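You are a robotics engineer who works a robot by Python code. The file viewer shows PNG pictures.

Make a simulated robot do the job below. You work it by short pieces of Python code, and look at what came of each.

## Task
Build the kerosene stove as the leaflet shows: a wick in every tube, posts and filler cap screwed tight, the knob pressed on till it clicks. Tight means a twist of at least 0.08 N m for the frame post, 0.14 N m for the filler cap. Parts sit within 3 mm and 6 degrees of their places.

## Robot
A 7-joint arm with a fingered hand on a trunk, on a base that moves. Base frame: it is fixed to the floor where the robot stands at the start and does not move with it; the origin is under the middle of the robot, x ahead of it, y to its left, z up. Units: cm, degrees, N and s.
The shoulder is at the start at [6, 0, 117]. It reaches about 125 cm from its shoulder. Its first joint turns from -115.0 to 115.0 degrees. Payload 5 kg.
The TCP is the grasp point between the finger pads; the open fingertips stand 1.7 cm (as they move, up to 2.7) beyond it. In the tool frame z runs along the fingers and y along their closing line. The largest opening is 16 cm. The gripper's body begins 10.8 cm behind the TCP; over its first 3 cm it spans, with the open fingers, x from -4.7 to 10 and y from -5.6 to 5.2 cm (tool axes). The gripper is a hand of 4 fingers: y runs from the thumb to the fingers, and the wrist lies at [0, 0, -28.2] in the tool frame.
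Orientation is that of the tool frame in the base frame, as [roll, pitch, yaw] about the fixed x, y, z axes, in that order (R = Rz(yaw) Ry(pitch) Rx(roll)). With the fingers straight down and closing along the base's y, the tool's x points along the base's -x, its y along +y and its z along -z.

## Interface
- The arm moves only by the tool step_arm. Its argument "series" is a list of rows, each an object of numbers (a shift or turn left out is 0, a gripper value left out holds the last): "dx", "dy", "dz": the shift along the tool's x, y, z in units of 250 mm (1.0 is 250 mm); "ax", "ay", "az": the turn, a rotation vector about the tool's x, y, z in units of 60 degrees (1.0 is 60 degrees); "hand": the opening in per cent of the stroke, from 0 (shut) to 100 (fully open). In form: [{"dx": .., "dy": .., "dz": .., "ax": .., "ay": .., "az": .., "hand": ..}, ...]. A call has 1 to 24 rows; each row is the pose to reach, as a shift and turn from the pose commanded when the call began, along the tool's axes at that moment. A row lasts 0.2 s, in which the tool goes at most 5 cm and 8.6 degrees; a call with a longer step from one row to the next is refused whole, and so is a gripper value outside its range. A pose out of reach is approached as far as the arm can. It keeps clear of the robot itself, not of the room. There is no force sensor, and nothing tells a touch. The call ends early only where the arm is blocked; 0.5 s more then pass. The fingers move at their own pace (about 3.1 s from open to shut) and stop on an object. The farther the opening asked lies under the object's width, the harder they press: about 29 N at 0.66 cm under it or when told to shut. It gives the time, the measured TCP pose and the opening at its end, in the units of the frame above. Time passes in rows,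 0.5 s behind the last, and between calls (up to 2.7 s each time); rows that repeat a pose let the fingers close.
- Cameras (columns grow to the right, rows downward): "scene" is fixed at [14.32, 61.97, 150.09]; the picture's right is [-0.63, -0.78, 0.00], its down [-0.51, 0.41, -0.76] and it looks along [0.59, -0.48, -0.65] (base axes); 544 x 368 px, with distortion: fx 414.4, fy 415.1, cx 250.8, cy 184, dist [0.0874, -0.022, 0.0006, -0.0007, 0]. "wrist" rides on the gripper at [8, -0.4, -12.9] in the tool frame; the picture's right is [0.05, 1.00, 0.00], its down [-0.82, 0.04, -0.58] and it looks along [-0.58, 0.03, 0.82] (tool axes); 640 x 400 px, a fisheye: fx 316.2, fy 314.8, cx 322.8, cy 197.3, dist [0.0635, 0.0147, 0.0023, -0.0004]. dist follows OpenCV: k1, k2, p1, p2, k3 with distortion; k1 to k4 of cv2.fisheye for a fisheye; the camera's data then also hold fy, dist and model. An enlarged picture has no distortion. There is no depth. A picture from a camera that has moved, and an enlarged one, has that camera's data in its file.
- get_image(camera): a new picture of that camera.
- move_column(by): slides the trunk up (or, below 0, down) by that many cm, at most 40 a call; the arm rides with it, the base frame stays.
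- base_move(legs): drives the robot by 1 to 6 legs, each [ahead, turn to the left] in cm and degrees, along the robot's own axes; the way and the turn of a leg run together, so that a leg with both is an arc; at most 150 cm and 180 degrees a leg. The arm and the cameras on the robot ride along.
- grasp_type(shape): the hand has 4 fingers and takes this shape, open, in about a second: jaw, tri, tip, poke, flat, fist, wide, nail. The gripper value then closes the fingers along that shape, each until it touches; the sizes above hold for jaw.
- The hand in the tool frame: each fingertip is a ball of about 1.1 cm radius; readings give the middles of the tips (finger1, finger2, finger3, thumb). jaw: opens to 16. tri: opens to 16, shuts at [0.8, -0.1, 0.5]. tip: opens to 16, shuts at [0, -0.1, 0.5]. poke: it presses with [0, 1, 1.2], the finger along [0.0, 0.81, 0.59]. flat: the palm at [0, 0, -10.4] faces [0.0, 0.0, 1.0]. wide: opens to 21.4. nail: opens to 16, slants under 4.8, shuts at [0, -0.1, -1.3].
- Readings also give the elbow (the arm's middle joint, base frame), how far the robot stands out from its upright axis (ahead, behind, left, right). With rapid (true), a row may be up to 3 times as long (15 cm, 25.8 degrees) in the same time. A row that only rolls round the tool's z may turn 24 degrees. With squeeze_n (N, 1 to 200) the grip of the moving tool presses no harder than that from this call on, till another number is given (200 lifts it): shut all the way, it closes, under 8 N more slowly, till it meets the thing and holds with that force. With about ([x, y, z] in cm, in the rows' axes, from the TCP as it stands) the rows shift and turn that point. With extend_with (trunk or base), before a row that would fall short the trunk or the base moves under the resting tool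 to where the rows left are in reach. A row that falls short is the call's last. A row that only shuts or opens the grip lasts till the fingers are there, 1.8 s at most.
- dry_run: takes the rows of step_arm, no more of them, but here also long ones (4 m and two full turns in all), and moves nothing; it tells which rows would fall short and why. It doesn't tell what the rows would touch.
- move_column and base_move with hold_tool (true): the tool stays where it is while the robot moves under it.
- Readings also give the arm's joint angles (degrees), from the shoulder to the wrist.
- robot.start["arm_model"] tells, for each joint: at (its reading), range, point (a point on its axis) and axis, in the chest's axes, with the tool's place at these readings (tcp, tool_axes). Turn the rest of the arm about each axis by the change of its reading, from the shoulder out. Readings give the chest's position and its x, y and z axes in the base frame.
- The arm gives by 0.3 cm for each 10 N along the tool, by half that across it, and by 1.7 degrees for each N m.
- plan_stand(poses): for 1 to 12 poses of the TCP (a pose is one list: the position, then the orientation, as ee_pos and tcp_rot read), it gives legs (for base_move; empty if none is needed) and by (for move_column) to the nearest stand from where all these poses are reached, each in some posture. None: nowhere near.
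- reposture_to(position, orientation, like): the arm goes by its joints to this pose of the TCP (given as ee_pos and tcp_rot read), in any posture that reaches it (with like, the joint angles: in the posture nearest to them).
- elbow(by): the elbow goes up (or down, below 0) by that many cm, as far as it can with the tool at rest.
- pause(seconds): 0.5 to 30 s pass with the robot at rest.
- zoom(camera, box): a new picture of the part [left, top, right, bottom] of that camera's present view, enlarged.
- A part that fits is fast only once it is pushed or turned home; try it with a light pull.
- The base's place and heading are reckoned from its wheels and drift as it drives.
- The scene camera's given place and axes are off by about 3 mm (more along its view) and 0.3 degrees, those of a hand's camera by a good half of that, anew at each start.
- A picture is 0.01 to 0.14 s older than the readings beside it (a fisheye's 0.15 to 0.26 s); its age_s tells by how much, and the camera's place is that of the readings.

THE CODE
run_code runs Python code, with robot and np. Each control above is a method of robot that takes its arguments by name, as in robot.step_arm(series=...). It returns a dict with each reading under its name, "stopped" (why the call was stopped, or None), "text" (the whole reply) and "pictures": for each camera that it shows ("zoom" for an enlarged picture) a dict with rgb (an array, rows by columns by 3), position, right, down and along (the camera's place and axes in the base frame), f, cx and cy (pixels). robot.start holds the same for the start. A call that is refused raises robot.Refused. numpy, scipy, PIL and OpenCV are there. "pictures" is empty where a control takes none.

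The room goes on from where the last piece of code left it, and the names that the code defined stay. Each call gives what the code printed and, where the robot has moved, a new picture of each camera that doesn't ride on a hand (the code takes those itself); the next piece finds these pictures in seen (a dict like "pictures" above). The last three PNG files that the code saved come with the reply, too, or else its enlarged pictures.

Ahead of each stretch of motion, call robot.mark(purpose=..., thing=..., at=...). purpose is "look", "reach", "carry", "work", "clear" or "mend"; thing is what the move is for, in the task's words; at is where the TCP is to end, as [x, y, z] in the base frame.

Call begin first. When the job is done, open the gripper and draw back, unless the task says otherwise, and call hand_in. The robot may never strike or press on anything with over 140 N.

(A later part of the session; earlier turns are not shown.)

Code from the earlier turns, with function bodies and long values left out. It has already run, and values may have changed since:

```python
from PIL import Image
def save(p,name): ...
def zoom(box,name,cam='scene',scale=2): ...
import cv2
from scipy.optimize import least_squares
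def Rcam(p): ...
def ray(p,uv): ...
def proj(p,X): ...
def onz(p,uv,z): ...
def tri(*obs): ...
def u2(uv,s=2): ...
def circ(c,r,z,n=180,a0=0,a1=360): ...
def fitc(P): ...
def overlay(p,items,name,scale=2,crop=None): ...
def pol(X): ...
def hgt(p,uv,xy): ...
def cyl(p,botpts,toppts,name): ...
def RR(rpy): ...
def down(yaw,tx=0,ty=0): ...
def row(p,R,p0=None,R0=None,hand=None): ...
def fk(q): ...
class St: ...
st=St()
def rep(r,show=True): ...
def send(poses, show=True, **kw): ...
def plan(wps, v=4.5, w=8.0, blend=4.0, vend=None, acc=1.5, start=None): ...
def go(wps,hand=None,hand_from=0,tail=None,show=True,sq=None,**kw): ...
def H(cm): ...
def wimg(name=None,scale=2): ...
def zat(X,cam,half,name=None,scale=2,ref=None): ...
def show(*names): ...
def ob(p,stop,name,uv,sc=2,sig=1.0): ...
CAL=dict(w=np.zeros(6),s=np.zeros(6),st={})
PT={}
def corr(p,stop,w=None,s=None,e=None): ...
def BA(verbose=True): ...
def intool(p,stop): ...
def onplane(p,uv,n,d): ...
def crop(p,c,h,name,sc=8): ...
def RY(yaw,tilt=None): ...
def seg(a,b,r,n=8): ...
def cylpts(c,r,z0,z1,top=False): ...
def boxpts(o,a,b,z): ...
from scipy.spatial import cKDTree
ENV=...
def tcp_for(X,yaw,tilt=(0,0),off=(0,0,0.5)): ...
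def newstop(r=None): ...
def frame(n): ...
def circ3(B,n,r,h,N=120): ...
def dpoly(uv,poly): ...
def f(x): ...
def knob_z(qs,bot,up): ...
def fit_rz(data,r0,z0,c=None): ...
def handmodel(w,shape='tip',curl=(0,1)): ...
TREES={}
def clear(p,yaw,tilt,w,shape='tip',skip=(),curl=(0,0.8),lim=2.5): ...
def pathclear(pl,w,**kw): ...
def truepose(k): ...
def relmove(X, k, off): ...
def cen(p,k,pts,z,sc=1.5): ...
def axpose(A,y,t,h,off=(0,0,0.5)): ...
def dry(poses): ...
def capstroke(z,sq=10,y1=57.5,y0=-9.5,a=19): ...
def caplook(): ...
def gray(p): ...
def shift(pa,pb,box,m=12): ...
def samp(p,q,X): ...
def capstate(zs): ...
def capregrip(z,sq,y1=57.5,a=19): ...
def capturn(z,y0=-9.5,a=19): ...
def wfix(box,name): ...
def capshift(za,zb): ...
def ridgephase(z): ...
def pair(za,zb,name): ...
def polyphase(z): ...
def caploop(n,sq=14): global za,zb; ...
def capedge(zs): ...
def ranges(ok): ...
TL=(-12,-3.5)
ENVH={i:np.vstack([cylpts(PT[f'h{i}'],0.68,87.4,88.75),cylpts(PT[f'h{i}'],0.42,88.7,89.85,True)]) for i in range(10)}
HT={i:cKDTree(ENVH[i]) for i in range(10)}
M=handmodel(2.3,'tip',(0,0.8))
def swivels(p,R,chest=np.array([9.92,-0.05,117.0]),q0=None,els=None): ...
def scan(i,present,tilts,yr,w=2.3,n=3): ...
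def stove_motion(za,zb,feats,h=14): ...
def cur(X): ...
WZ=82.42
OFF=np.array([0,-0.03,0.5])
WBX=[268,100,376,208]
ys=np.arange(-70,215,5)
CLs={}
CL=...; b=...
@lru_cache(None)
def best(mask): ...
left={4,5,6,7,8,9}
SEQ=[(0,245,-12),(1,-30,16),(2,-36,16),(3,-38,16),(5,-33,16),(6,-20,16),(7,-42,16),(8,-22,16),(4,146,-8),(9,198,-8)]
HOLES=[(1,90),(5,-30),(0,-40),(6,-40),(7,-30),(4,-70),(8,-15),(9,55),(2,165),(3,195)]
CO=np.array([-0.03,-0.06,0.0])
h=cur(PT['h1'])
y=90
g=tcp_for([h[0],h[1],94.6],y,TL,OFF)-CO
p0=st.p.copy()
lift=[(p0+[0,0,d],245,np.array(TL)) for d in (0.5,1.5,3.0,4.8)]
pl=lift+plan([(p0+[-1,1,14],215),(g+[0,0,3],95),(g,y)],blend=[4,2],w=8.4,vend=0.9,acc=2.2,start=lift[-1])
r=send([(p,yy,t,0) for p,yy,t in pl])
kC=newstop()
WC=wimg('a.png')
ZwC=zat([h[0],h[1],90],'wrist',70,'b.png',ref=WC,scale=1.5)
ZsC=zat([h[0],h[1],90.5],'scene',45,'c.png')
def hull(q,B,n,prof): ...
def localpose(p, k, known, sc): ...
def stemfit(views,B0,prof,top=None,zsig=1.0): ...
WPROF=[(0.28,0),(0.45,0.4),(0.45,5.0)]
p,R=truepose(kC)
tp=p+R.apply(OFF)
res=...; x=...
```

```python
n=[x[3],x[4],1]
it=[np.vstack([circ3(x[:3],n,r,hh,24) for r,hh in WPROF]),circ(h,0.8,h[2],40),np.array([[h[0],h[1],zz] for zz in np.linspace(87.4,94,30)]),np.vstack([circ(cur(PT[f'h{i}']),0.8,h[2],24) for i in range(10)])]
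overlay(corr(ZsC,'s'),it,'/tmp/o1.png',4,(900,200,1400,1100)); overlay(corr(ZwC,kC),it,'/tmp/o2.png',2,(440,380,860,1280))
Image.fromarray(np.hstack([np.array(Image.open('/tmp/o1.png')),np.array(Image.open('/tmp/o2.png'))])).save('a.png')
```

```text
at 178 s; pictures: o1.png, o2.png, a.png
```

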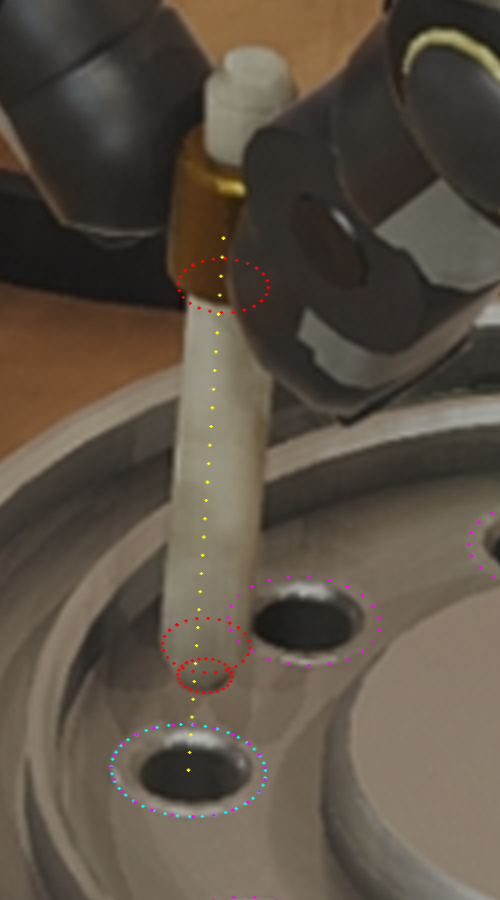

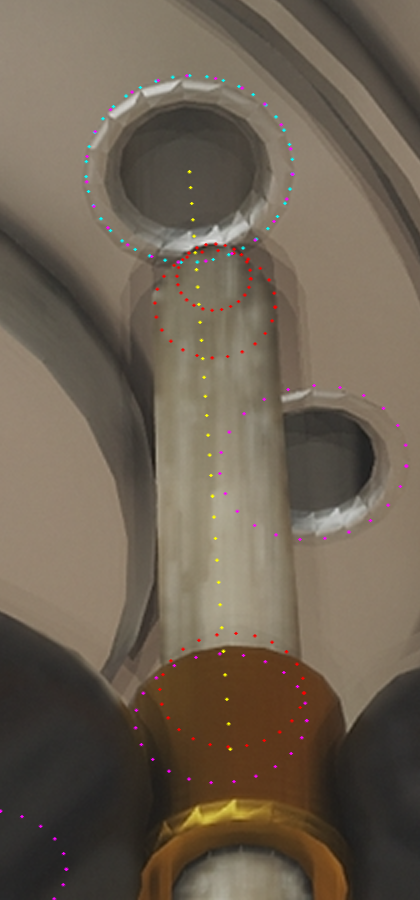

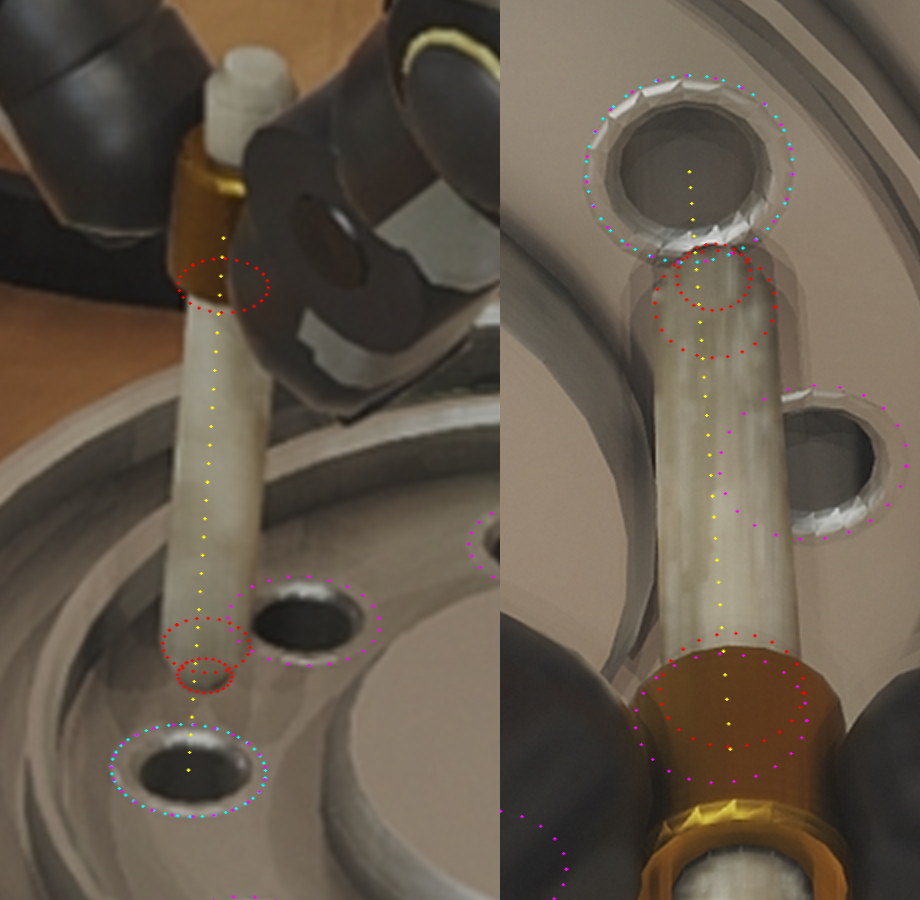

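```python
def insert_rows(k,x,h,zrel=89.85):
    p,R=truepose(k); tp=p+R.apply(OFF); p0=st.p.copy()
    d0=np.r_[h[:2]-x[:2],0]; topxy=x[:2]+x[3:5]*(tp[2]-x[2]); d1=np.r_[h[:2]-(topxy+tp[:2])/2,0]
    gap=x[2]-h[2]; tot=tp[2]-zrel
    zs=[max(0.1,gap-0.6),gap-0.1,gap+0.5,gap+1.3,gap+2.3,tot-0.5,tot]; al=[0,0,0.1,0.4,0.8,1,1]
    return [(p0+d0*(1-a)+d1*a-[0,0,z],st.yaw,st.tilt,0) for z,a in zip(zs,al)]
x[1]+=0.03
rows=insert_rows(kC,x,h)
r=send(rows); ZwD=zoom(WBX,'/tmp/o1.png','wrist',1); ZsD=zat([h[0],h[1],90.5],'scene',45,'/tmp/o2.png',1.5)
r=send([(st.p,st.yaw,st.tilt,H(2.3))])
ZsD=zat([h[0],h[1],90.5],'scene',45,'c.png',1.5)
```

```text
t 179.4 pos [73.74, 3.11, 90.32] err [-0.05 -0.09 -0.07] roterr [-0.11  0.05  0.06] w 0.82 q [-1.8, 33.7, 8.8, 118.2, -34.7, 31.5, 39.2]  
t 180.9 pos [73.78, 2.97, 90.41] err [-0.01 -0.23  0.02] roterr [-0.11  0.05  0.06] w 2.91 q [-1.7, 33.7, 8.9, 118.0, -34.6, 31.8, 39.1]
at 181 s; pictures: scene, o1.png, o2.png, c.png
```

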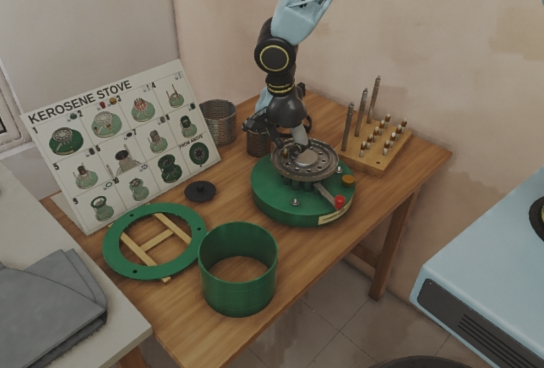

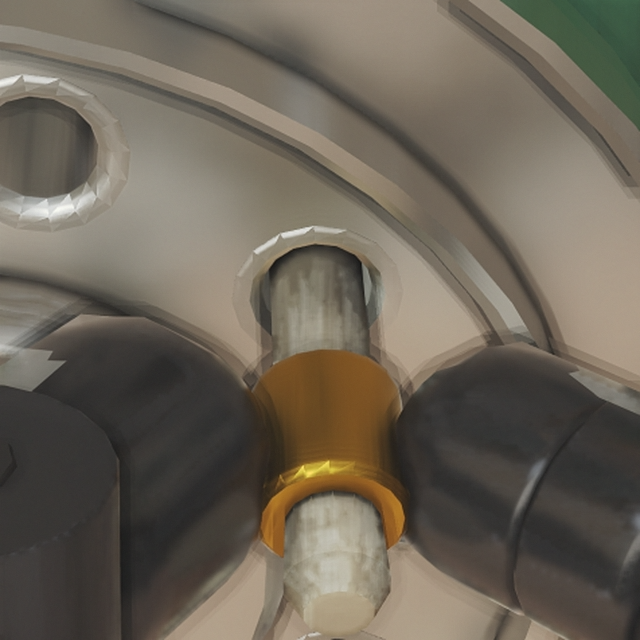

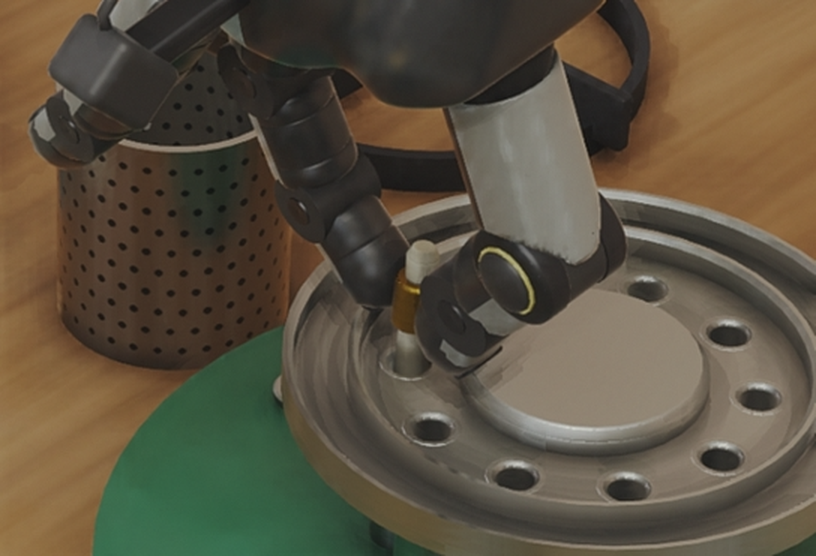

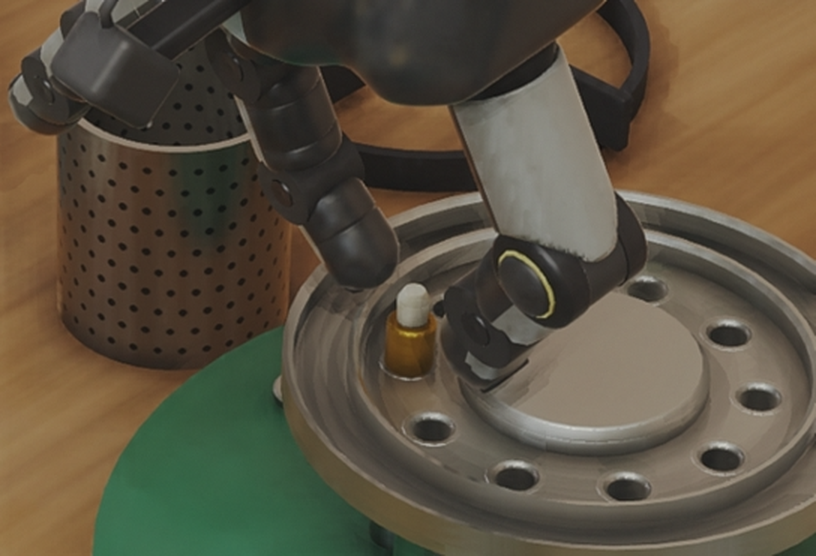

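```python
ENV['in1']=ENVH[1]
def wickclear(pl,skip=()):
    out={}
    for p,y,t in pl:
        c=p+RY(y,t).apply(OFF); X=c-np.outer(np.linspace(0,6.2,8),[0,0,1])
        for k,P in ENV.items():
            if k in skip or k in('rack','platefloor'): continue
            if k not in TREES or TREES[k][0] is not P: TREES[k]=(P,cKDTree(P))
            d=round(float(TREES[k][1].query(X)[0].min()-0.45),2)
            if d<0.9: out[k]=min(out.get(k,9),d)
    return out
def dense(pl,n=3):
    out=[];a=(st.p,st.yaw,st.tilt)
    for b in pl:
        out+=[(a[0]+(b[0]-a[0])*s,a[1]+(b[1]-a[1])*s,a[2]+(b[2]-a[2])*s) for s in np.arange(1,n+1)/n]; a=b
    return out
def fetch(n,via=None,zup=96,test=False):
    i,y,a=SEQ[n]; t=(a,-3.5); w=PT[f'w{i}']; g=tcp_for([w[0],w[1],WZ],y,t,OFF)-CO
    ENV.pop(f'w{i}',None)
    wps=[(np.r_[st.p[:2],max(st.p[2]+4,94.5)],st.yaw,st.tilt)]+(via or [])+[(np.r_[g[:2],zup],y,t),(g+[0,0,2.2],y,t)]
    pl=plan(wps,blend=[2.5]+[3]*len(via or [])+[5],w=8.4,vend=1.6,acc=2)+[(g+[0,0,d],y,np.array(t)) for d in (1.0,0.3,0)]
    c=pathclear(dense(pl),2.4,curl=(0,),lim=1.2,skip=('platefloor',)); print('fetch',len(pl),c)
    if test or min([v for k,v in c.items() if k not in('plate',f'in{HOLES[n-1][0]}')],default=1)<0.45: raise RuntimeError('check')
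    robot.mark(purpose='reach',thing='wick',at=g.tolist())
    r=send([(p,yy,tt,H(2.4)) for p,yy,tt in pl]+[(g,y,t,H(2.4)),(g,y,t,0)],squeeze_n=3); print(r['fingertips'][1::2],r['stands out'])
    return r
def carry(n,via=None):
    global hh,kH,ZW,ZS
    i,y,a=SEQ[n]; t=np.array((a,-3.5)); j,yh=HOLES[n]; hh=cur(PT[f'h{j}']); g=tcp_for([hh[0],hh[1],94.6],yh,t,OFF)-CO
    p0=st.p.copy(); lift=[(p0+[0,0,d],y,t) for d in (0.5,1.5,3.0,5.0)]
    pl=lift+plan([(np.r_[p0[:2],98],y)]+(via or [])+[(np.r_[g[:2],98],yh),(g,yh)],blend=[4]+[3]*len(via or [])+[1.8],w=8.4,vend=1.0,acc=2.4,start=lift[-1])
    c=pathclear(dense(pl),1.3,lim=1.0); cw=wickclear(dense(pl)); print('carry',len(pl),c,cw)
    if min(list(c.values())+list(cw.values()),default=1)<0.3: raise RuntimeError('check')
    robot.mark(purpose='carry',thing='wick',at=(g-[0,0,4.8]).tolist())
    r=send([(p,yy,tt,0) for p,yy,tt in pl]); print(r['fingertips'][1::2],r['stands out'])
    look()
def look():
    global kH,ZW,ZS,CW,CS
    kH=newstop(); ZW=zat([hh[0],hh[1],89.5],'wrist',54); ZS=zat([hh[0],hh[1],90.5],'scene',45)
    us=proj(corr(ZS,'s'),[hh[0],hh[1],90.5])[0]; CS=(int(np.clip(us[0]-55,0,544-110)),int(np.clip(us[1]-106,0,371-213)))
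    A=np.array(Image.fromarray(ZS['rgb']).crop((CS[0],CS[1],CS[0]+110,CS[1]+213)).resize((330,639),Image.BICUBIC))
    Image.fromarray(np.hstack([ZW['rgb'][:639],A])).save('a.png')
    q=corr(ZW,kH); print({i:proj(q,cur(PT[f'h{i}']))[0].round() for i in range(10) if np.all(np.abs(proj(q,cur(PT[f'h{i}']))[0]-320)<320)})
fetch(1,via=[([64,-12,96],20,(8,-3.5))]); carry(1)
```

```text
fetch 22 {'plate': 0.92, 'in1': 0.82}
t 186.9 pos [64.82, -27.55, 83.0] err [ 0.07 -0.05  0.1 ] roterr [ 0.02 -0.14 -0.08] w 1.1 q [22.2, 37.9, -5.9, 129.6, 12.6, -3.3, 80.9]  
[[0.04, 1.44, 0.65], [-0.03, -1.79, 0.42]] [61.4, 31.0, 35.0, 40.6]
carry 15 {} {}
t 190.4 pos [65.21, -0.54, 95.09] err [-0.14 -0.08  0.01] roterr [-0.06 -0.09 -0.01] w 1.12 q [-30.1, 22.0, -26.4, 136.2, -11.9, 13.2, 137.7]  
[[0.04, 1.44, 0.65], [-0.03, -1.79, 0.42]] [61.9, 31.0, 35.0, 35.0]
{4: array([ 95., 387.]), 5: array([323., 321.]), 6: array([475., 130.])}
at 190 s; pictures: scene, a.png
```

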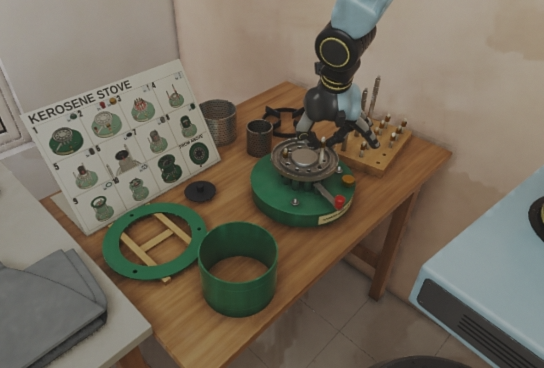

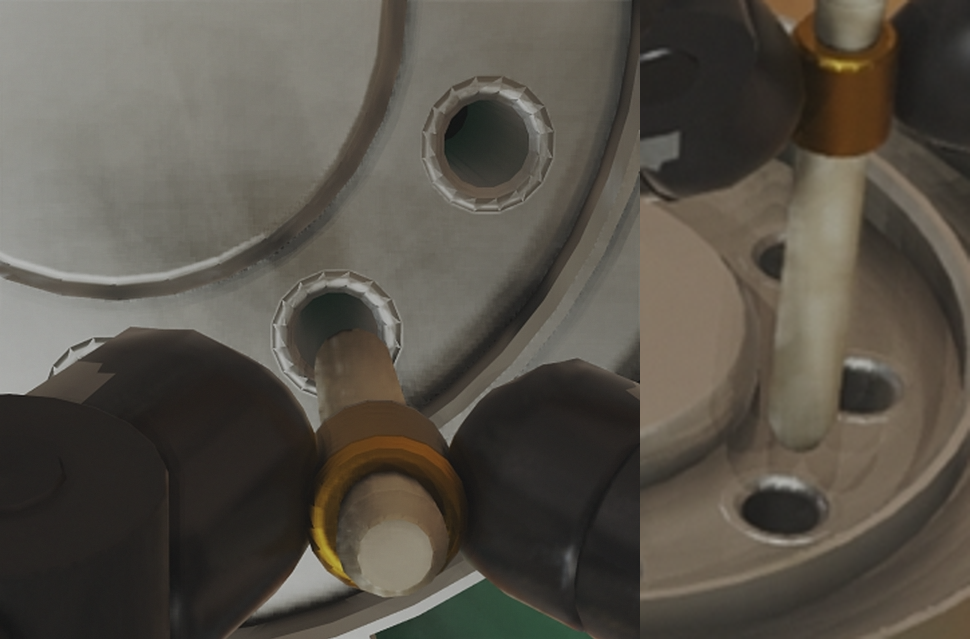

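```python
WPROF=[(0.28,0),(0.45,0.4),(0.45,5.0)]
def insert(n,known,wpts,spts,wtop=None):
    j=HOLES[n][0]
    e=localpose(ZW,kH,[(cur(PT[f'h{i}']) if i<10 else cur(PT[f'h{i-10}'])+[0,0,2.43],uv) for i,uv in known.items()],1)
    p,R=truepose(kH); tp=p+R.apply(OFF); qw=corr(ZW,kH)
    views=[(qw,np.array(wpts,float),0.7)]
    if spts: views.append((corr(ZS,'s'),(np.array(spts,float)-[640,0]+0.5)/3-0.5+np.array(CS),1.0))
    def f(x):
        nn=np.array([x[3],x[4],1]); r=[dpoly(uv,hull(q,x[:3],nn,WPROF))*wt for q,uv,wt in views]+[[(x[2]-(tp[2]-6.15))/0.15],x[3:5]/0.1,(x[:2]+x[3:5]*(tp[2]-x[2])-tp[:2])/0.15]
        if wtop is not None: r.append((proj(qw,x[:3]+nn*7.6)[0]-wtop)/3)
        return np.concatenate(r)
    s=least_squares(f,[hh[0],hh[1],88.45,0,0],x_scale=0.1,jac=lambda x:np.array([(f(x+d)-f(x-d))/0.01 for d in np.eye(5)*0.005]).T); x=s.x
    print('pose corr',e,'offset',hh[:2]-x[:2],'tilt',np.degrees(x[3:]),'len',round(tp[2]-x[2],2),'top off',x[:2]+x[3:5]*(tp[2]-x[2])-tp[:2],'rms',s.fun.std().round(2))
    if np.linalg.norm(hh[:2]-x[:2])>0.7 or s.fun.std()>2.5: raise RuntimeError('check fit')
    za=robot.zoom(camera='wrist',box=WBX)['pictures']['zoom']
    r=send(insert_rows(kH,x,hh))
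    zb=robot.zoom(camera='wrist',box=WBX)['pictures']['zoom']
    def collar(z):
        im=z['rgb'].astype(float); m=(im[...,0]>1.25*im[...,1]*0.9)&(im[...,2]<0.4*im[...,0])&(im[...,0]>60); m[:330]=0; m[:,:230]=0; m[:,420:]=0
        ys,xs=np.nonzero(m); return np.array([xs.mean(),ys.mean(),len(xs)])
    ca,cb=collar(za),collar(zb); print('collar',ca,cb)
    if np.abs(ca-cb)[:2].max()>22 or r['ee_pos'][2]-st.p[2]>0.25:
        Image.fromarray(np.hstack([za['rgb'],zb['rgb']])).save('b.png'); raise RuntimeError('wick shifted')
    ENV[f'in{j}']=ENVH[j]
_send=send
def fetch(n,via=None,zup=96,test=False):
    i,y,a=SEQ[n]; t=(a,-3.5); w=PT[f'w{i}']; g=tcp_for([w[0],w[1],WZ],y,t,OFF)-CO
    ENV.pop(f'w{i}',None)
    wps=[(np.r_[st.p[:2],max(st.p[2]+4,94.5)],st.yaw,st.tilt)]+(via or [])+[(np.r_[g[:2],zup],y,t),(g+[0,0,2.2],y,t)]
    pl=plan(wps,blend=[2.5]+[3]*len(via or [])+[5],w=8.4,vend=1.6,acc=1.6)+[(g+[0,0,d],y,np.array(t)) for d in (1.0,0.3,0)]
    c=pathclear(dense(pl),2.4,curl=(0,),lim=1.2,skip=('platefloor',)); print('fetch',len(pl),c)
    if test or min([v for k,v in c.items() if k not in('plate',f'in{HOLES[n-1][0]}')],default=1)<0.45: raise RuntimeError('check')
    send([(st.p,st.yaw,st.tilt,H(2.1))],show=False)
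    robot.mark(purpose='reach',thing='wick',at=g.tolist())
    r=send([(p,yy,tt,H(2.1) if k<3 else H(2.45)) for k,(p,yy,tt) in enumerate(pl)]+[(g,y,t,H(2.45)),(g,y,t,0)],squeeze_n=3); print(r['fingertips'][1::2],r['stands out'])
    if not 0.6<r['gripper_width']<1.5: raise RuntimeError('no wick')
insert(1,{5:(337,332),6:(488,144)},[(350,330),(315,365),(395,365),(320,410),(402,395)],[(799,450),(769,400),(837,410),(796,170),(866,170)],(395,560))
fetch(2); carry(2)
```

```text
pose corr [ 0.19  0.07 -0.    0.03 -0.07  0.03] offset [0.14 0.07] tilt [0.38 0.93] len 5.98 top off [-0.19 -0.02] rms 0.66
t 192.3 pos [65.36, -0.52, 90.3] err [ 0.01 -0.03 -0.03] roterr [-0.03 -0.23  0.02] w 0.93 q [-28.1, 28.3, -24.4, 136.5, -9.8, 6.6, 137.0]  
collar [ 320.9   468.33 5544.  ] [ 326.49  466.79 5636.  ]
fetch 15 {'plate': 0.77, 'in5': 0.86, 'w6': 1.01}
t 198.3 pos [66.01, -31.92, 82.91] err [-0.   -0.09  0.01] roterr [ 0.05  0.08 -0.01] w 1.22 q [22.7, 39.4, -8.7, 124.8, 12.3, 0.6, 85.1]  
[[-0.03, 1.51, 0.61], [0.02, -1.8, 0.33]] [62.5, 31.0, 35.0, 44.6]
carry 17 {} {}
t 202.1 pos [74.78, 0.5, 95.2] err [-0.14 -0.    0.12] roterr [ 0.14 -0.13  0.15] w 1.17 q [-34.1, 31.3, -32.4, 121.4, 5.5, 22.8, 131.8]  
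[[-0.03, 1.51, 0.61], [0.02, -1.8, 0.33]] [71.2, 31.0, 35.0, 35.0]
{0: array([322., 321.]), 1: array([211., 522.]), 9: array([540., 215.])}
at 202 s; pictures: scene, a.png
```

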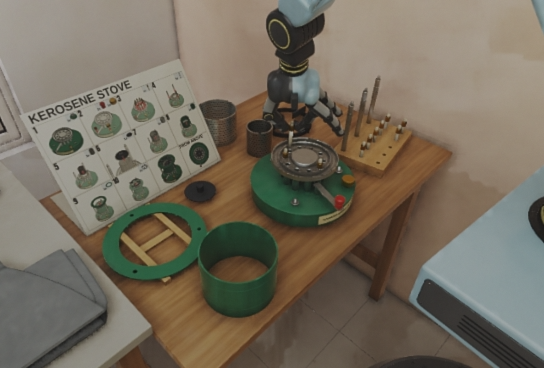

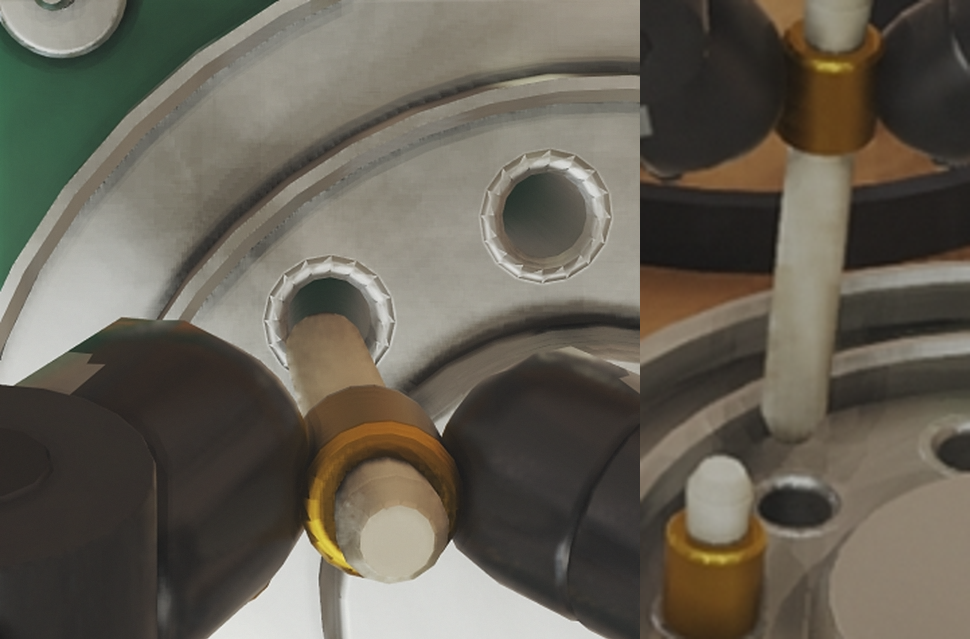

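```python
insert(2,{0:(330,318),9:(546,216)},[(322,313),(286,348),(367,345),(298,405),(382,382)],[(791,441),(762,405),(827,410),(785,170),(853,170)],(397,539))
fetch(3); carry(3)
```

```text
pose corr [ 0.04  0.07  0.02  0.03 -0.02  0.03] offset [-0.05 -0.14] tilt [-0.85 -1.19] len 6.04 top off [ 0.03 -0.11] rms 0.58
t 203.8 pos [75.01, 0.35, 90.28] err [ 0.04 -0.08  0.09] roterr [ 0.01 -0.28  0.15] w 1.22 q [-31.2, 35.9, -29.1, 121.5, 8.1, 17.8, 130.4]  
collar [ 329.02  466.19 6202.  ] [ 332.06  464.   6793.  ]
fetch 16 {'plate': 0.64, 'in0': 0.75, 'p0': -0.1, 'w7': 0.99}
Traceback (most recent call last):
  File "code81", line 3, in <module>
    fetch(3); carry(3)
    ~~~~~^^^
  File "code80", line 33, in fetch
    if test or min([v for k,v in c.items() if k not in('plate',f'in{HOLES[n-1][0]}')],default=1)<0.45: raise RuntimeError('check')
                                                                                                       ^^^^^^^^^^^^^^^^^^^^^^^^^^^
RuntimeError: check
at 204 s; pictures: scene, 295_zoom.png, 297_zoom.png
```

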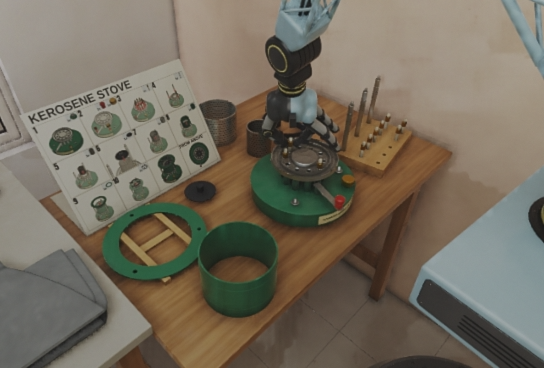

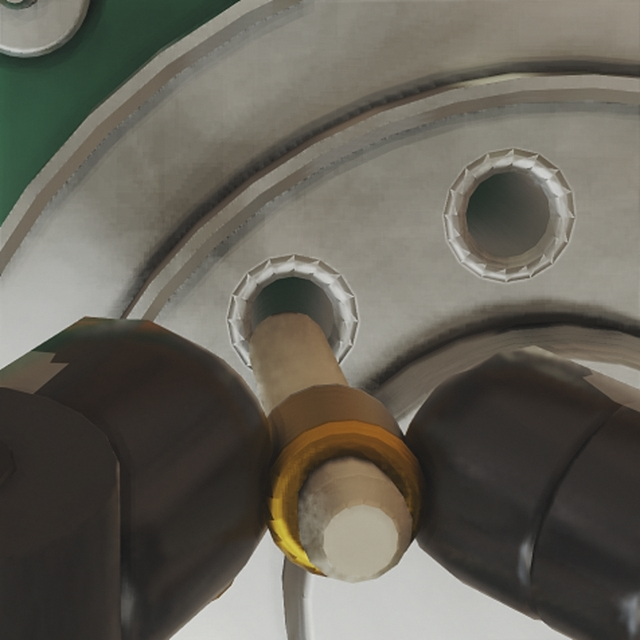

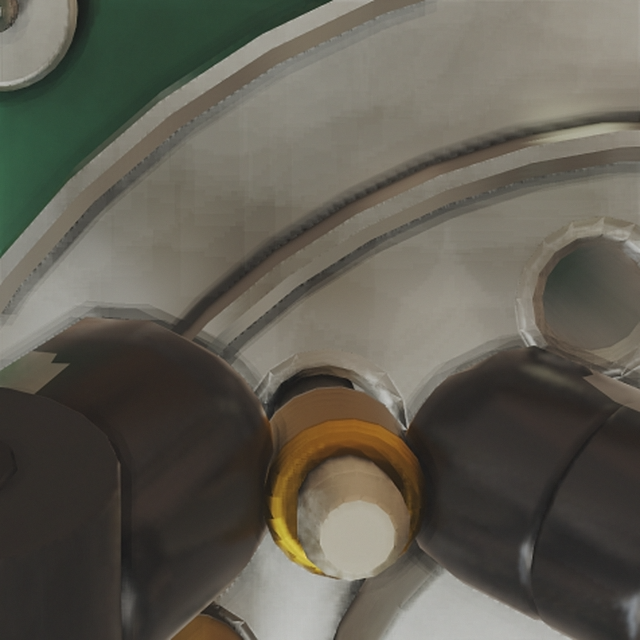

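```python
def fetch(n,via=None):
    i,y,a=SEQ[n]; t=(a,-3.5); w=PT[f'w{i}']; g=tcp_for([w[0],w[1],WZ],y,t,OFF)-CO
    ENV.pop(f'w{i}',None); kw=dict(curl=(0,),lim=1.5,skip=('platefloor',))
    base=pathclear([(st.p+[0,0,d],st.yaw,st.tilt) for d in (0,1,2)]+[(g+[0,0,d],y,t) for d in np.arange(0,16,0.5)],2.4,**kw)
    for z1,z2 in ((94.5,95),(96,97),(97.5,98),(99,99.5),(101,101)):
        vv=[(np.r_[v[0][:2],max(v[0][2],z1)],*v[1:]) for v in (via or [])]
        wps=[(np.r_[st.p[:2],z1],st.yaw,st.tilt)]+vv+[(np.r_[g[:2],z2],y,t),(g+[0,0,2.2],y,t)]
        pl=plan(wps,blend=[2.5]+[3]*len(vv)+[4],w=8.4,vend=1.6,acc=1.6)+[(g+[0,0,d],y,np.array(t)) for d in (1.0,0.3,0)]
        c=pathclear(dense(pl),2.4,**kw)
        if all(v>=min(1.4,base.get(k,9)-0.15) for k,v in c.items()): break
    else: raise RuntimeError(str(c))
    print('fetch',len(pl),z1,c)
    if min([v for k,v in c.items() if k[0] in 'wp' and k!='plate'],default=1)<0.4: raise RuntimeError('check')
    send([(st.p,st.yaw,st.tilt,H(2.1))],show=False)
    robot.mark(purpose='reach',thing='wick',at=g.tolist())
    r=send([(p,yy,tt,H(2.1) if k<3 else H(2.45)) for k,(p,yy,tt) in enumerate(pl)]+[(g,y,t,H(2.45)),(g,y,t,0)],squeeze_n=3); print(r['fingertips'][1::2],r['stands out'])
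    if not 0.6<r['gripper_width']<1.5: raise RuntimeError('no wick')
def carry(n,via=None):
    global hh
    i,y,a=SEQ[n]; t=np.array((a,-3.5)); j,yh=HOLES[n]; hh=cur(PT[f'h{j}']); g=tcp_for([hh[0],hh[1],94.5],yh,t,OFF)-CO
    p0=st.p.copy(); lift=[(p0+[0,0,d],y,t) for d in (0.5,1.5,3.0,5.0)]
    for z1,bx in ((98,0),(99,-2),(100,-5),(102,-7)):
        vv=[(np.r_[v[0][:2],max(v[0][2],z1)],*v[1:]) for v in (via or [])]
        pl=lift+plan([(np.r_[p0[:2]+[bx*0.3,0],z1],y)]+vv+([(np.r_[(p0[:2]+g[:2])/2+[bx,0],z1],(y+yh)/2)] if bx and not vv else [])+[(np.r_[g[:2],max(98,z1-2)],yh),(g,yh)],blend=3 if bx else [4]+[3]*len(vv)+[1.8],w=8.4,vend=1.0,acc=2.4,start=lift[-1])
        c=pathclear(dense(pl),1.3,lim=1.0); cw=wickclear(dense(pl))
        if min(list(c.values()),default=1)>0.4 and min(list(cw.values()),default=1)>0.5: break
    else: raise RuntimeError(str((c,cw)))
    print('carry',len(pl),z1,c,cw)
    robot.mark(purpose='carry',thing='wick',at=(g-[0,0,4.7]).tolist())
    r=send([(p,yy,tt,0) for p,yy,tt in pl]); print(r['fingertips'][1::2],r['stands out'])
    look()
fetch(3); carry(3)
```

```text
fetch 18 97.5 {'plate': 0.61, 'in1': 1.37, 'in0': 0.75, 'wall': 1.31, 'w8': 1.3, 'w7': 0.99}
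t 210.4 pos [67.04, -36.19, 82.97] err [-0.16 -0.06  0.07] roterr [ 0.07 -0.06 -0.08] w 0.96 q [25.6, 41.1, -9.1, 120.1, 13.5, 3.7, 83.1]  
[[0.0, 1.46, 0.74], [0.08, -1.79, 0.38]] [63.6, 31.0, 35.0, 48.9]
carry 17 98 {} {}
t 214.3 pos [66.57, -3.42, 94.97] err [ 0.03 -0.26 -0.01] roterr [-0.1   0.2  -0.26] w 0.65 q [-35.0, 25.6, -35.5, 133.0, 3.4, 16.6, 130.4]  
[[0.0, 1.46, 0.74], [0.0, -1.91, 0.49]] [63.1, 31.0, 35.0, 35.0]
{4: array([  7., 617.]), 5: array([213., 519.]), 6: array([323., 316.]), 7: array([290.,  71.])}
at 214 s; pictures: scene, a.png
```

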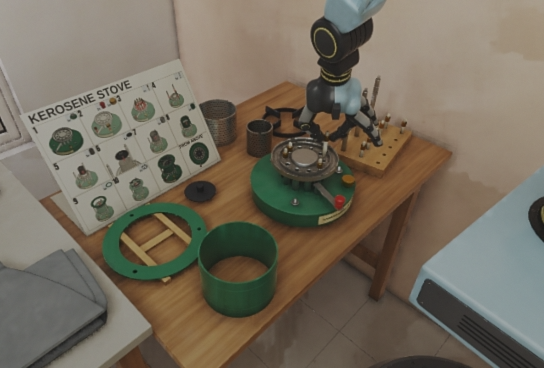

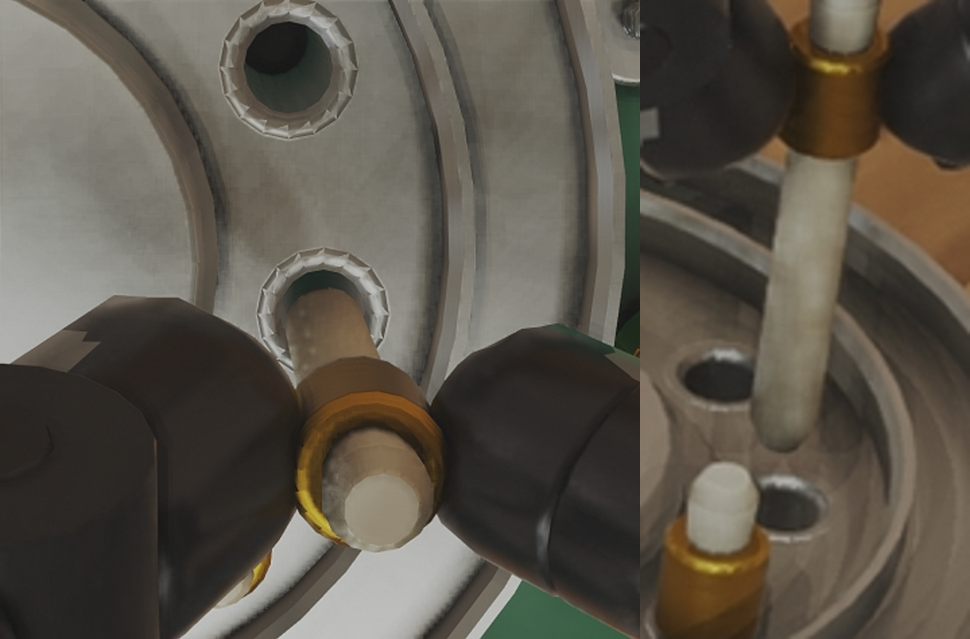

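```python
insert(3,{6:(323,310),7:(288,69)},[(322,288),(286,322),(367,320),(296,375),(378,352)],[(780,451),(751,410),(819,420),(785,175),(853,175)],(382,508))
fetch(4); carry(4)
```

```text
pose corr [-0.03  0.02  0.05  0.01  0.01 -0.03] offset [-0.14  0.04] tilt [ 0.31 -0.49] len 6.11 top off [0.15 0.09] rms 0.76
t 215.9 pos [66.54, -3.11, 90.55] err [ 0.09 -0.09  0.25] roterr [ 0.04  0.21 -0.23] w 0.71 q [-30.8, 30.4, -30.5, 133.6, 6.6, 10.7, 128.7]  
collar [ 316.81  453.99 5986.  ] [ 325.58  454.39 6511.  ]
Traceback (most recent call last):
  File "code83", line 2, in <module>
    insert(3,{6:(323,310),7:(288,69)},[(322,288),(286,322),(367,320),(296,375),(378,352)],[(780,451),(751,410),(819,420),(785,175),(853,175)],(382,508))
    ~~~~~~^^^^^^^^^^^^^^^^^^^^^^^^^^^^^^^^^^^^^^^^^^^^^^^^^^^^^^^^^^^^^^^^^^^^^^^^^^^^^^^^^^^^^^^^^^^^^^^^^^^^^^^^^^^^^^^^^^^^^^^^^^^^^^^^^^^^^^^^^^^^^^
  File "code80", line 24, in insert
    Image.fromarray(np.hstack([za['rgb'],zb['rgb']])).save('b.png'); raise RuntimeError('wick shifted')
                                                                     ^^^^^^^^^^^^^^^^^^^^^^^^^^^^^^^^^^
RuntimeError: wick shifted
at 216 s; pictures: scene, b.png
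```

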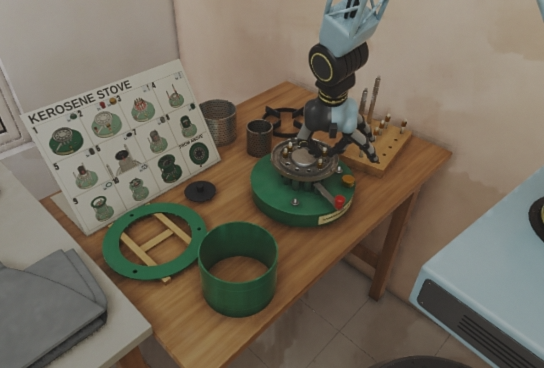

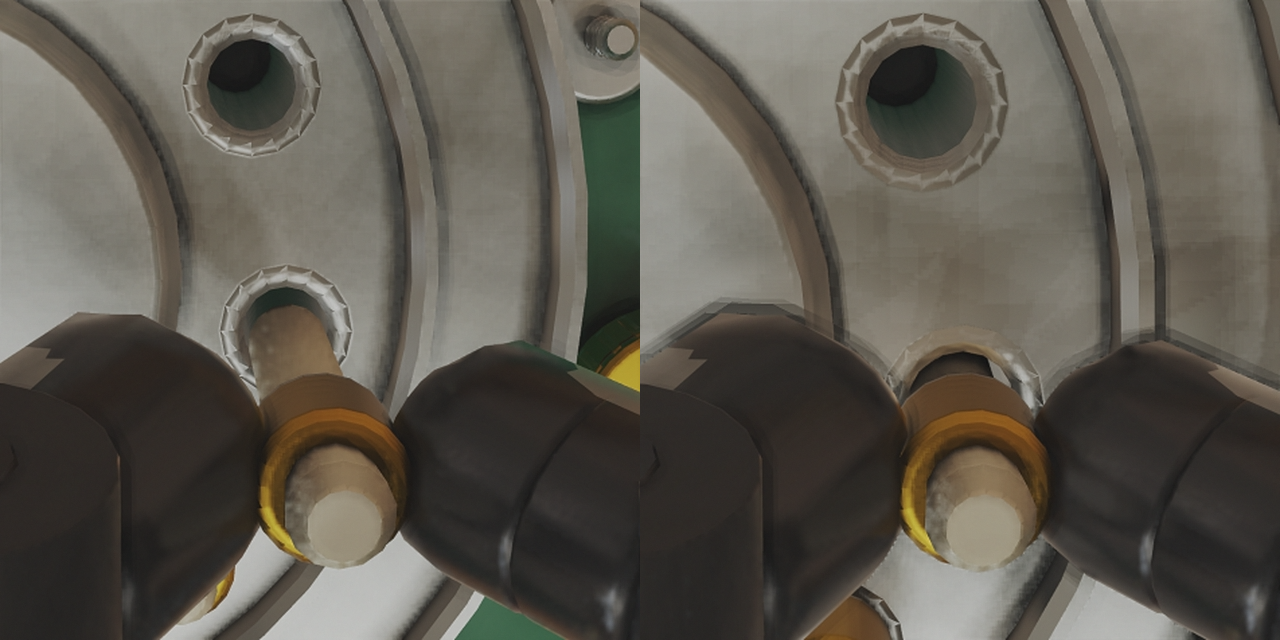

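```python
ENV['in6']=ENVH[6]
insert_rows.__defaults__=(90.0,)
fetch(4); carry(4)
```

```text
fetch 12 94.5 {'plate': 0.68, 'in5': 1.22, 'in6': 0.72}
t 221.5 pos [68.47, -21.73, 82.95] err [0.13 0.08 0.05] roterr [ 0.07 -0.06 -0.08] w 0.85 q [9.3, 38.8, -11.2, 127.8, 44.8, -0.9, 61.1]  
[[0.0, 1.58, 0.67], [-0.02, -1.56, 0.51]] [65.0, 31.0, 35.0, 35.0]
carry 13 98 {} {}
t 224.6 pos [69.17, -4.87, 94.88] err [ 0.09 -0.18 -0.1 ] roterr [-0.09  0.04 -0.13] w 0.78 q [-36.8, 28.8, -41.7, 131.2, 28.1, 16.0, 94.5]  
[[0.0, 1.58, 0.67], [0.0, -1.7, 0.41]] [65.9, 31.0, 35.0, 35.0]
{6: array([314., 543.]), 7: array([324., 316.]), 8: array([184., 110.])}
at 225 s; pictures: scene, a.png
```

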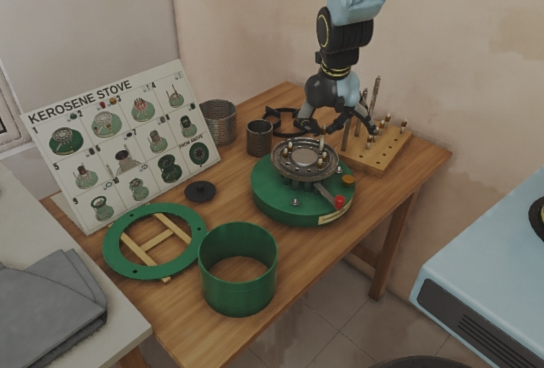

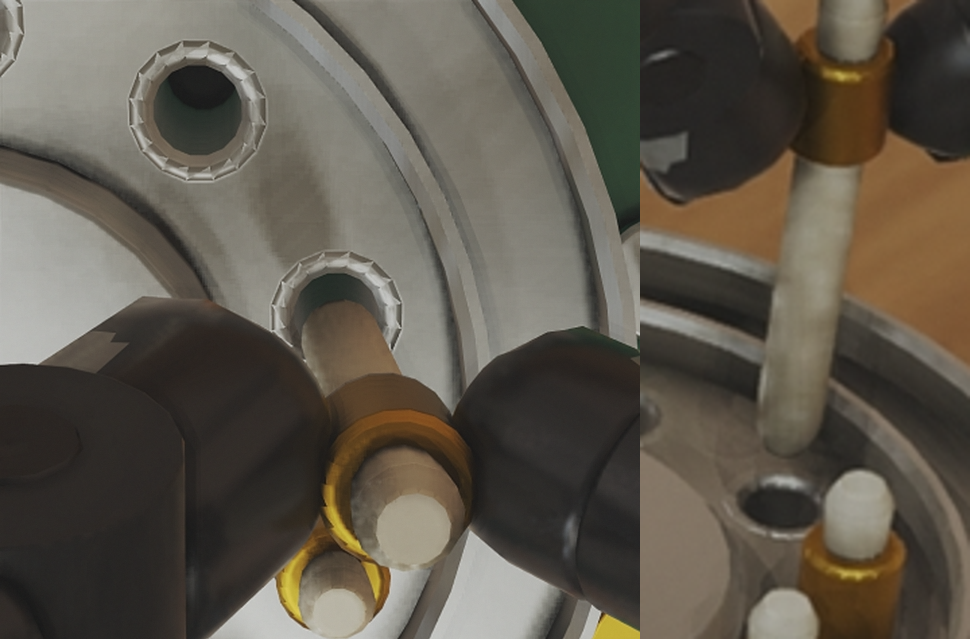

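```python
insert(4,{7:(337,314),8:(198,111)},[(338,300),(301,335),(382,333),(318,385),(400,370)],[(787,455),(757,415),(823,425),(791,180),(859,180)],(413,531))
CL=np.zeros((10,len(ys),10))
for i in range(10):
    for b,y in enumerate(ys):
        X=RY(y,(16,-3.5)).apply(M[:,:3])+tcp_for([*PT[f'h{i}'][:2],89.95],y,(16,-3.5))
        for j in range(10): CL[i,b,j]=9 if i==j else (HT[j].query(X)[0]-M[:,3]).min()
CLs[16]=CL; pk=[s[1] for s in SEQ]+[200]; best.cache_clear()
b=best(sum(1<<j for j in (1,5,0,6,7))); print(b); HOLES[5:]=[(i,y) for i,y,c in b[1]]
fetch(5); carry(5)
```

```text
pose corr [ 0.07  0.14  0.02  0.05 -0.02 -0.01] offset [-0.04 -0.02] tilt [-0.5  -0.94] len 6.0 top off [-0.2  -0.09] rms 0.88
t 226.4 pos [68.96, -4.72, 90.51] err [-0.03 -0.07 -0.05] roterr [-0.01 -0.01 -0.01] w 0.77 q [-29.5, 32.1, -33.1, 131.8, 32.1, 10.2, 91.2]  
collar [ 323.88  501.52 7464.  ] [ 337.15  479.01 6185.  ]
Traceback (most recent call last):
  File "code85", line 2, in <module>
    insert(4,{7:(337,314),8:(198,111)},[(338,300),(301,335),(382,333),(318,385),(400,370)],[(787,455),(757,415),(823,425),(791,180),(859,180)],(413,531))
    ~~~~~~^^^^^^^^^^^^^^^^^^^^^^^^^^^^^^^^^^^^^^^^^^^^^^^^^^^^^^^^^^^^^^^^^^^^^^^^^^^^^^^^^^^^^^^^^^^^^^^^^^^^^^^^^^^^^^^^^^^^^^^^^^^^^^^^^^^^^^^^^^^^^^^
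  File "code80", line 24, in insert
    Image.fromarray(np.hstack([za['rgb'],zb['rgb']])).save('b.png'); raise RuntimeError('wick shifted')
                                                                     ^^^^^^^^^^^^^^^^^^^^^^^^^^^^^^^^^^
RuntimeError: wick shifted
at 226 s; pictures: scene, b.png
```

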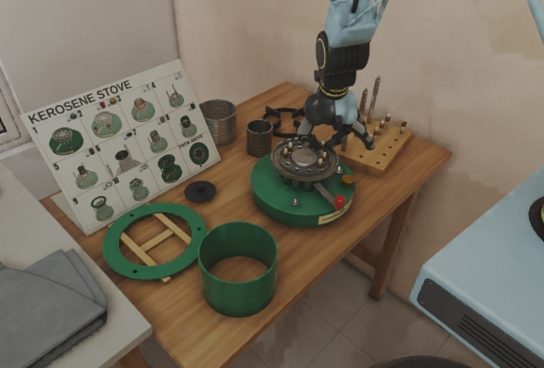

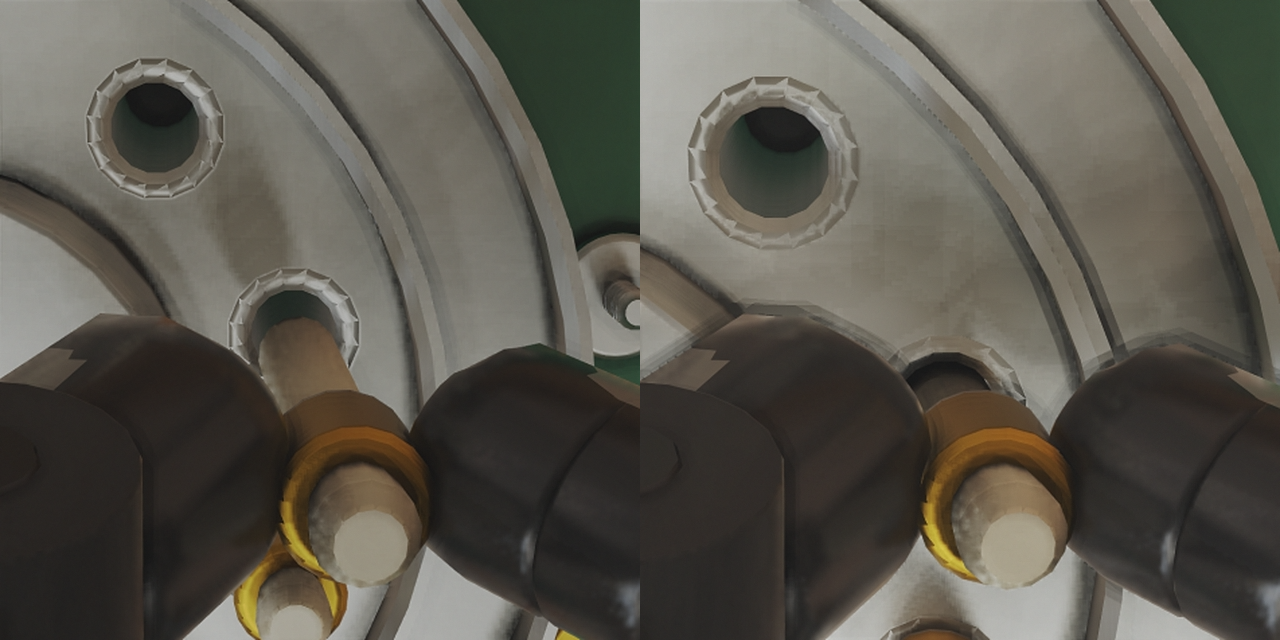

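```python
ENV['in7']=ENVH[7]
def insert(n,known,wpts,spts,wtop=None):
    j=HOLES[n][0]
    e=localpose(ZW,kH,[(cur(PT[f'h{i}']) if i<10 else cur(PT[f'h{i-10}'])+[0,0,2.43],uv) for i,uv in known.items()],1)
    p,R=truepose(kH); tp=p+R.apply(OFF); qw=corr(ZW,kH)
    views=[(qw,np.array(wpts,float),0.7)]
    if spts: views.append((corr(ZS,'s'),(np.array(spts,float)-[640,0]+0.5)/3-0.5+np.array(CS),1.0))
    def f(x):
        nn=np.array([x[3],x[4],1]); r=[dpoly(uv,hull(q,x[:3],nn,WPROF))*wt for q,uv,wt in views]+[[(x[2]-(tp[2]-6.05))/0.12],x[3:5]/0.1,(x[:2]+x[3:5]*(tp[2]-x[2])-tp[:2])/0.15]
        if wtop is not None: r.append((proj(qw,x[:3]+nn*7.6)[0]-wtop)/3)
        return np.concatenate(r)
    s=least_squares(f,[hh[0],hh[1],88.45,0,0],x_scale=0.1,jac=lambda x:np.array([(f(x+d)-f(x-d))/0.01 for d in np.eye(5)*0.005]).T); x=s.x
    print('pose corr',e,'offset',hh[:2]-x[:2],'tilt',np.degrees(x[3:]),'len',round(tp[2]-x[2],2),'rms',s.fun.std().round(2))
    if np.linalg.norm(hh[:2]-x[:2])>0.7 or s.fun.std()>2.5: raise RuntimeError('check fit')
    za=robot.zoom(camera='wrist',box=WBX)['pictures']['zoom']
    r=send(insert_rows(kH,x,hh))
    zb=robot.zoom(camera='wrist',box=WBX)['pictures']['zoom']
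    u=proj(intool(za,kH),R.inv().apply(x[:3]+np.r_[x[3:5],1]*6.5-p))[0].astype(int)
    f2=lambda z:dict(rgb=np.dstack([np.clip(z['rgb'][...,0].astype(int)-z['rgb'][...,2],0,255).astype(np.uint8)]*3))
    d,cc=shift(f2(za),f2(zb),(u[0]-75,u[1]-75,u[0]+75,u[1]+50),45); print('shift in pinch',d,cc)
    Image.fromarray(np.hstack([za['rgb'],zb['rgb']])).resize((640,320)).save('b.png')
    if np.abs(d).max()>22 or cc<0.6 or r['ee_pos'][2]-st.p[2]>0.35: raise RuntimeError('wick shifted')
    ENV[f'in{j}']=ENVH[j]
CL=np.zeros((10,len(ys),10))
for i in range(10):
    for b,y in enumerate(ys):
        X=RY(y,(16,-3.5)).apply(M[:,:3])+tcp_for([*PT[f'h{i}'][:2],89.95],y,(16,-3.5))
        for j in range(10): CL[i,b,j]=9 if i==j else (HT[j].query(X)[0]-M[:,3]).min()
CLs[16]=CL; pk=[s[1] for s in SEQ]+[200]; best.cache_clear()
b=best(sum(1<<j for j in (1,5,0,6,7))); print(b); HOLES[5:]=[(i,y) for i,y,c in b[1]]
fetch(5); carry(5)
```

```text
(np.float64(373.96903274376155), ((8, -20, 1.39), (4, -70, 1.04), (9, 55, 1.32), (2, 150, 1.99), (3, 200, 1.33)))
fetch 13 94.5 {'plate': 0.91, 'in7': 0.87, 'p0': 1.08, 'w7': 1.09}
t 232.2 pos [69.5, -26.35, 82.86] err [-0.06 -0.18 -0.04] roterr [ 0.08 -0.04 -0.08] w 1.17 q [22.6, 39.2, -3.0, 124.8, 55.1, -0.4, 30.3]  
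[[0.07, 1.54, 0.56], [-0.01, -1.72, 0.42]] [66.3, 31.0, 35.0, 39.9]
carry 14 98 {} {}
t 235.5 pos [71.65, -4.56, 94.91] err [-0.39 -0.14 -0.07] roterr [-0.19  0.06 -0.26] w 0.79 q [-30.9, 28.4, -36.2, 128.8, 29.7, 15.3, 82.4]  
[[0.01, 1.59, 0.71], [-0.01, -1.72, 0.42]] [68.5, 31.0, 35.0, 35.0]
{7: array([417., 532.]), 8: array([326., 323.]), 9: array([113., 201.])}
at 235 s; pictures: scene, a.png
```

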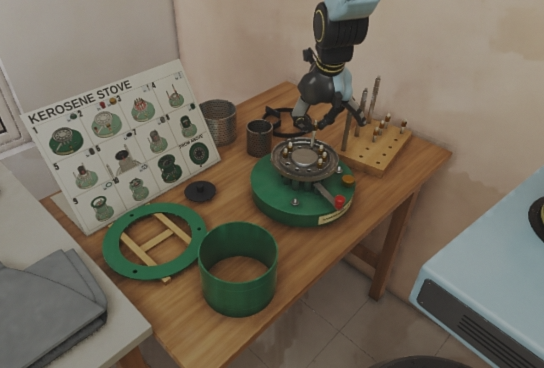

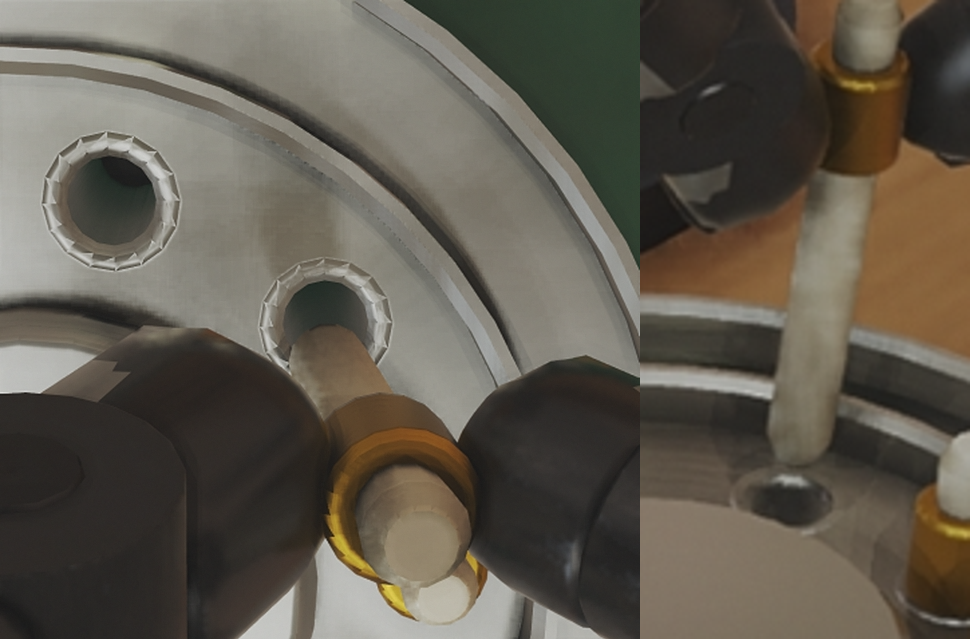

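```python
send([(st.p+[0.22,0.08,-0.25],st.yaw,st.tilt,0),(st.p+[0.22,0.08,-0.5],st.yaw,st.tilt,0)]); look()
```

```text
t 236.1 pos [72.12, -4.42, 94.35] err [-0.14 -0.08 -0.13] roterr [ 0.05 -0.13 -0.08] w 0.79 q [-30.1, 29.1, -35.3, 128.3, 30.1, 15.1, 82.1]  
{7: array([418., 529.]), 8: array([323., 315.]), 9: array([102., 191.])}
at 236 s; pictures: scene, a.png
```

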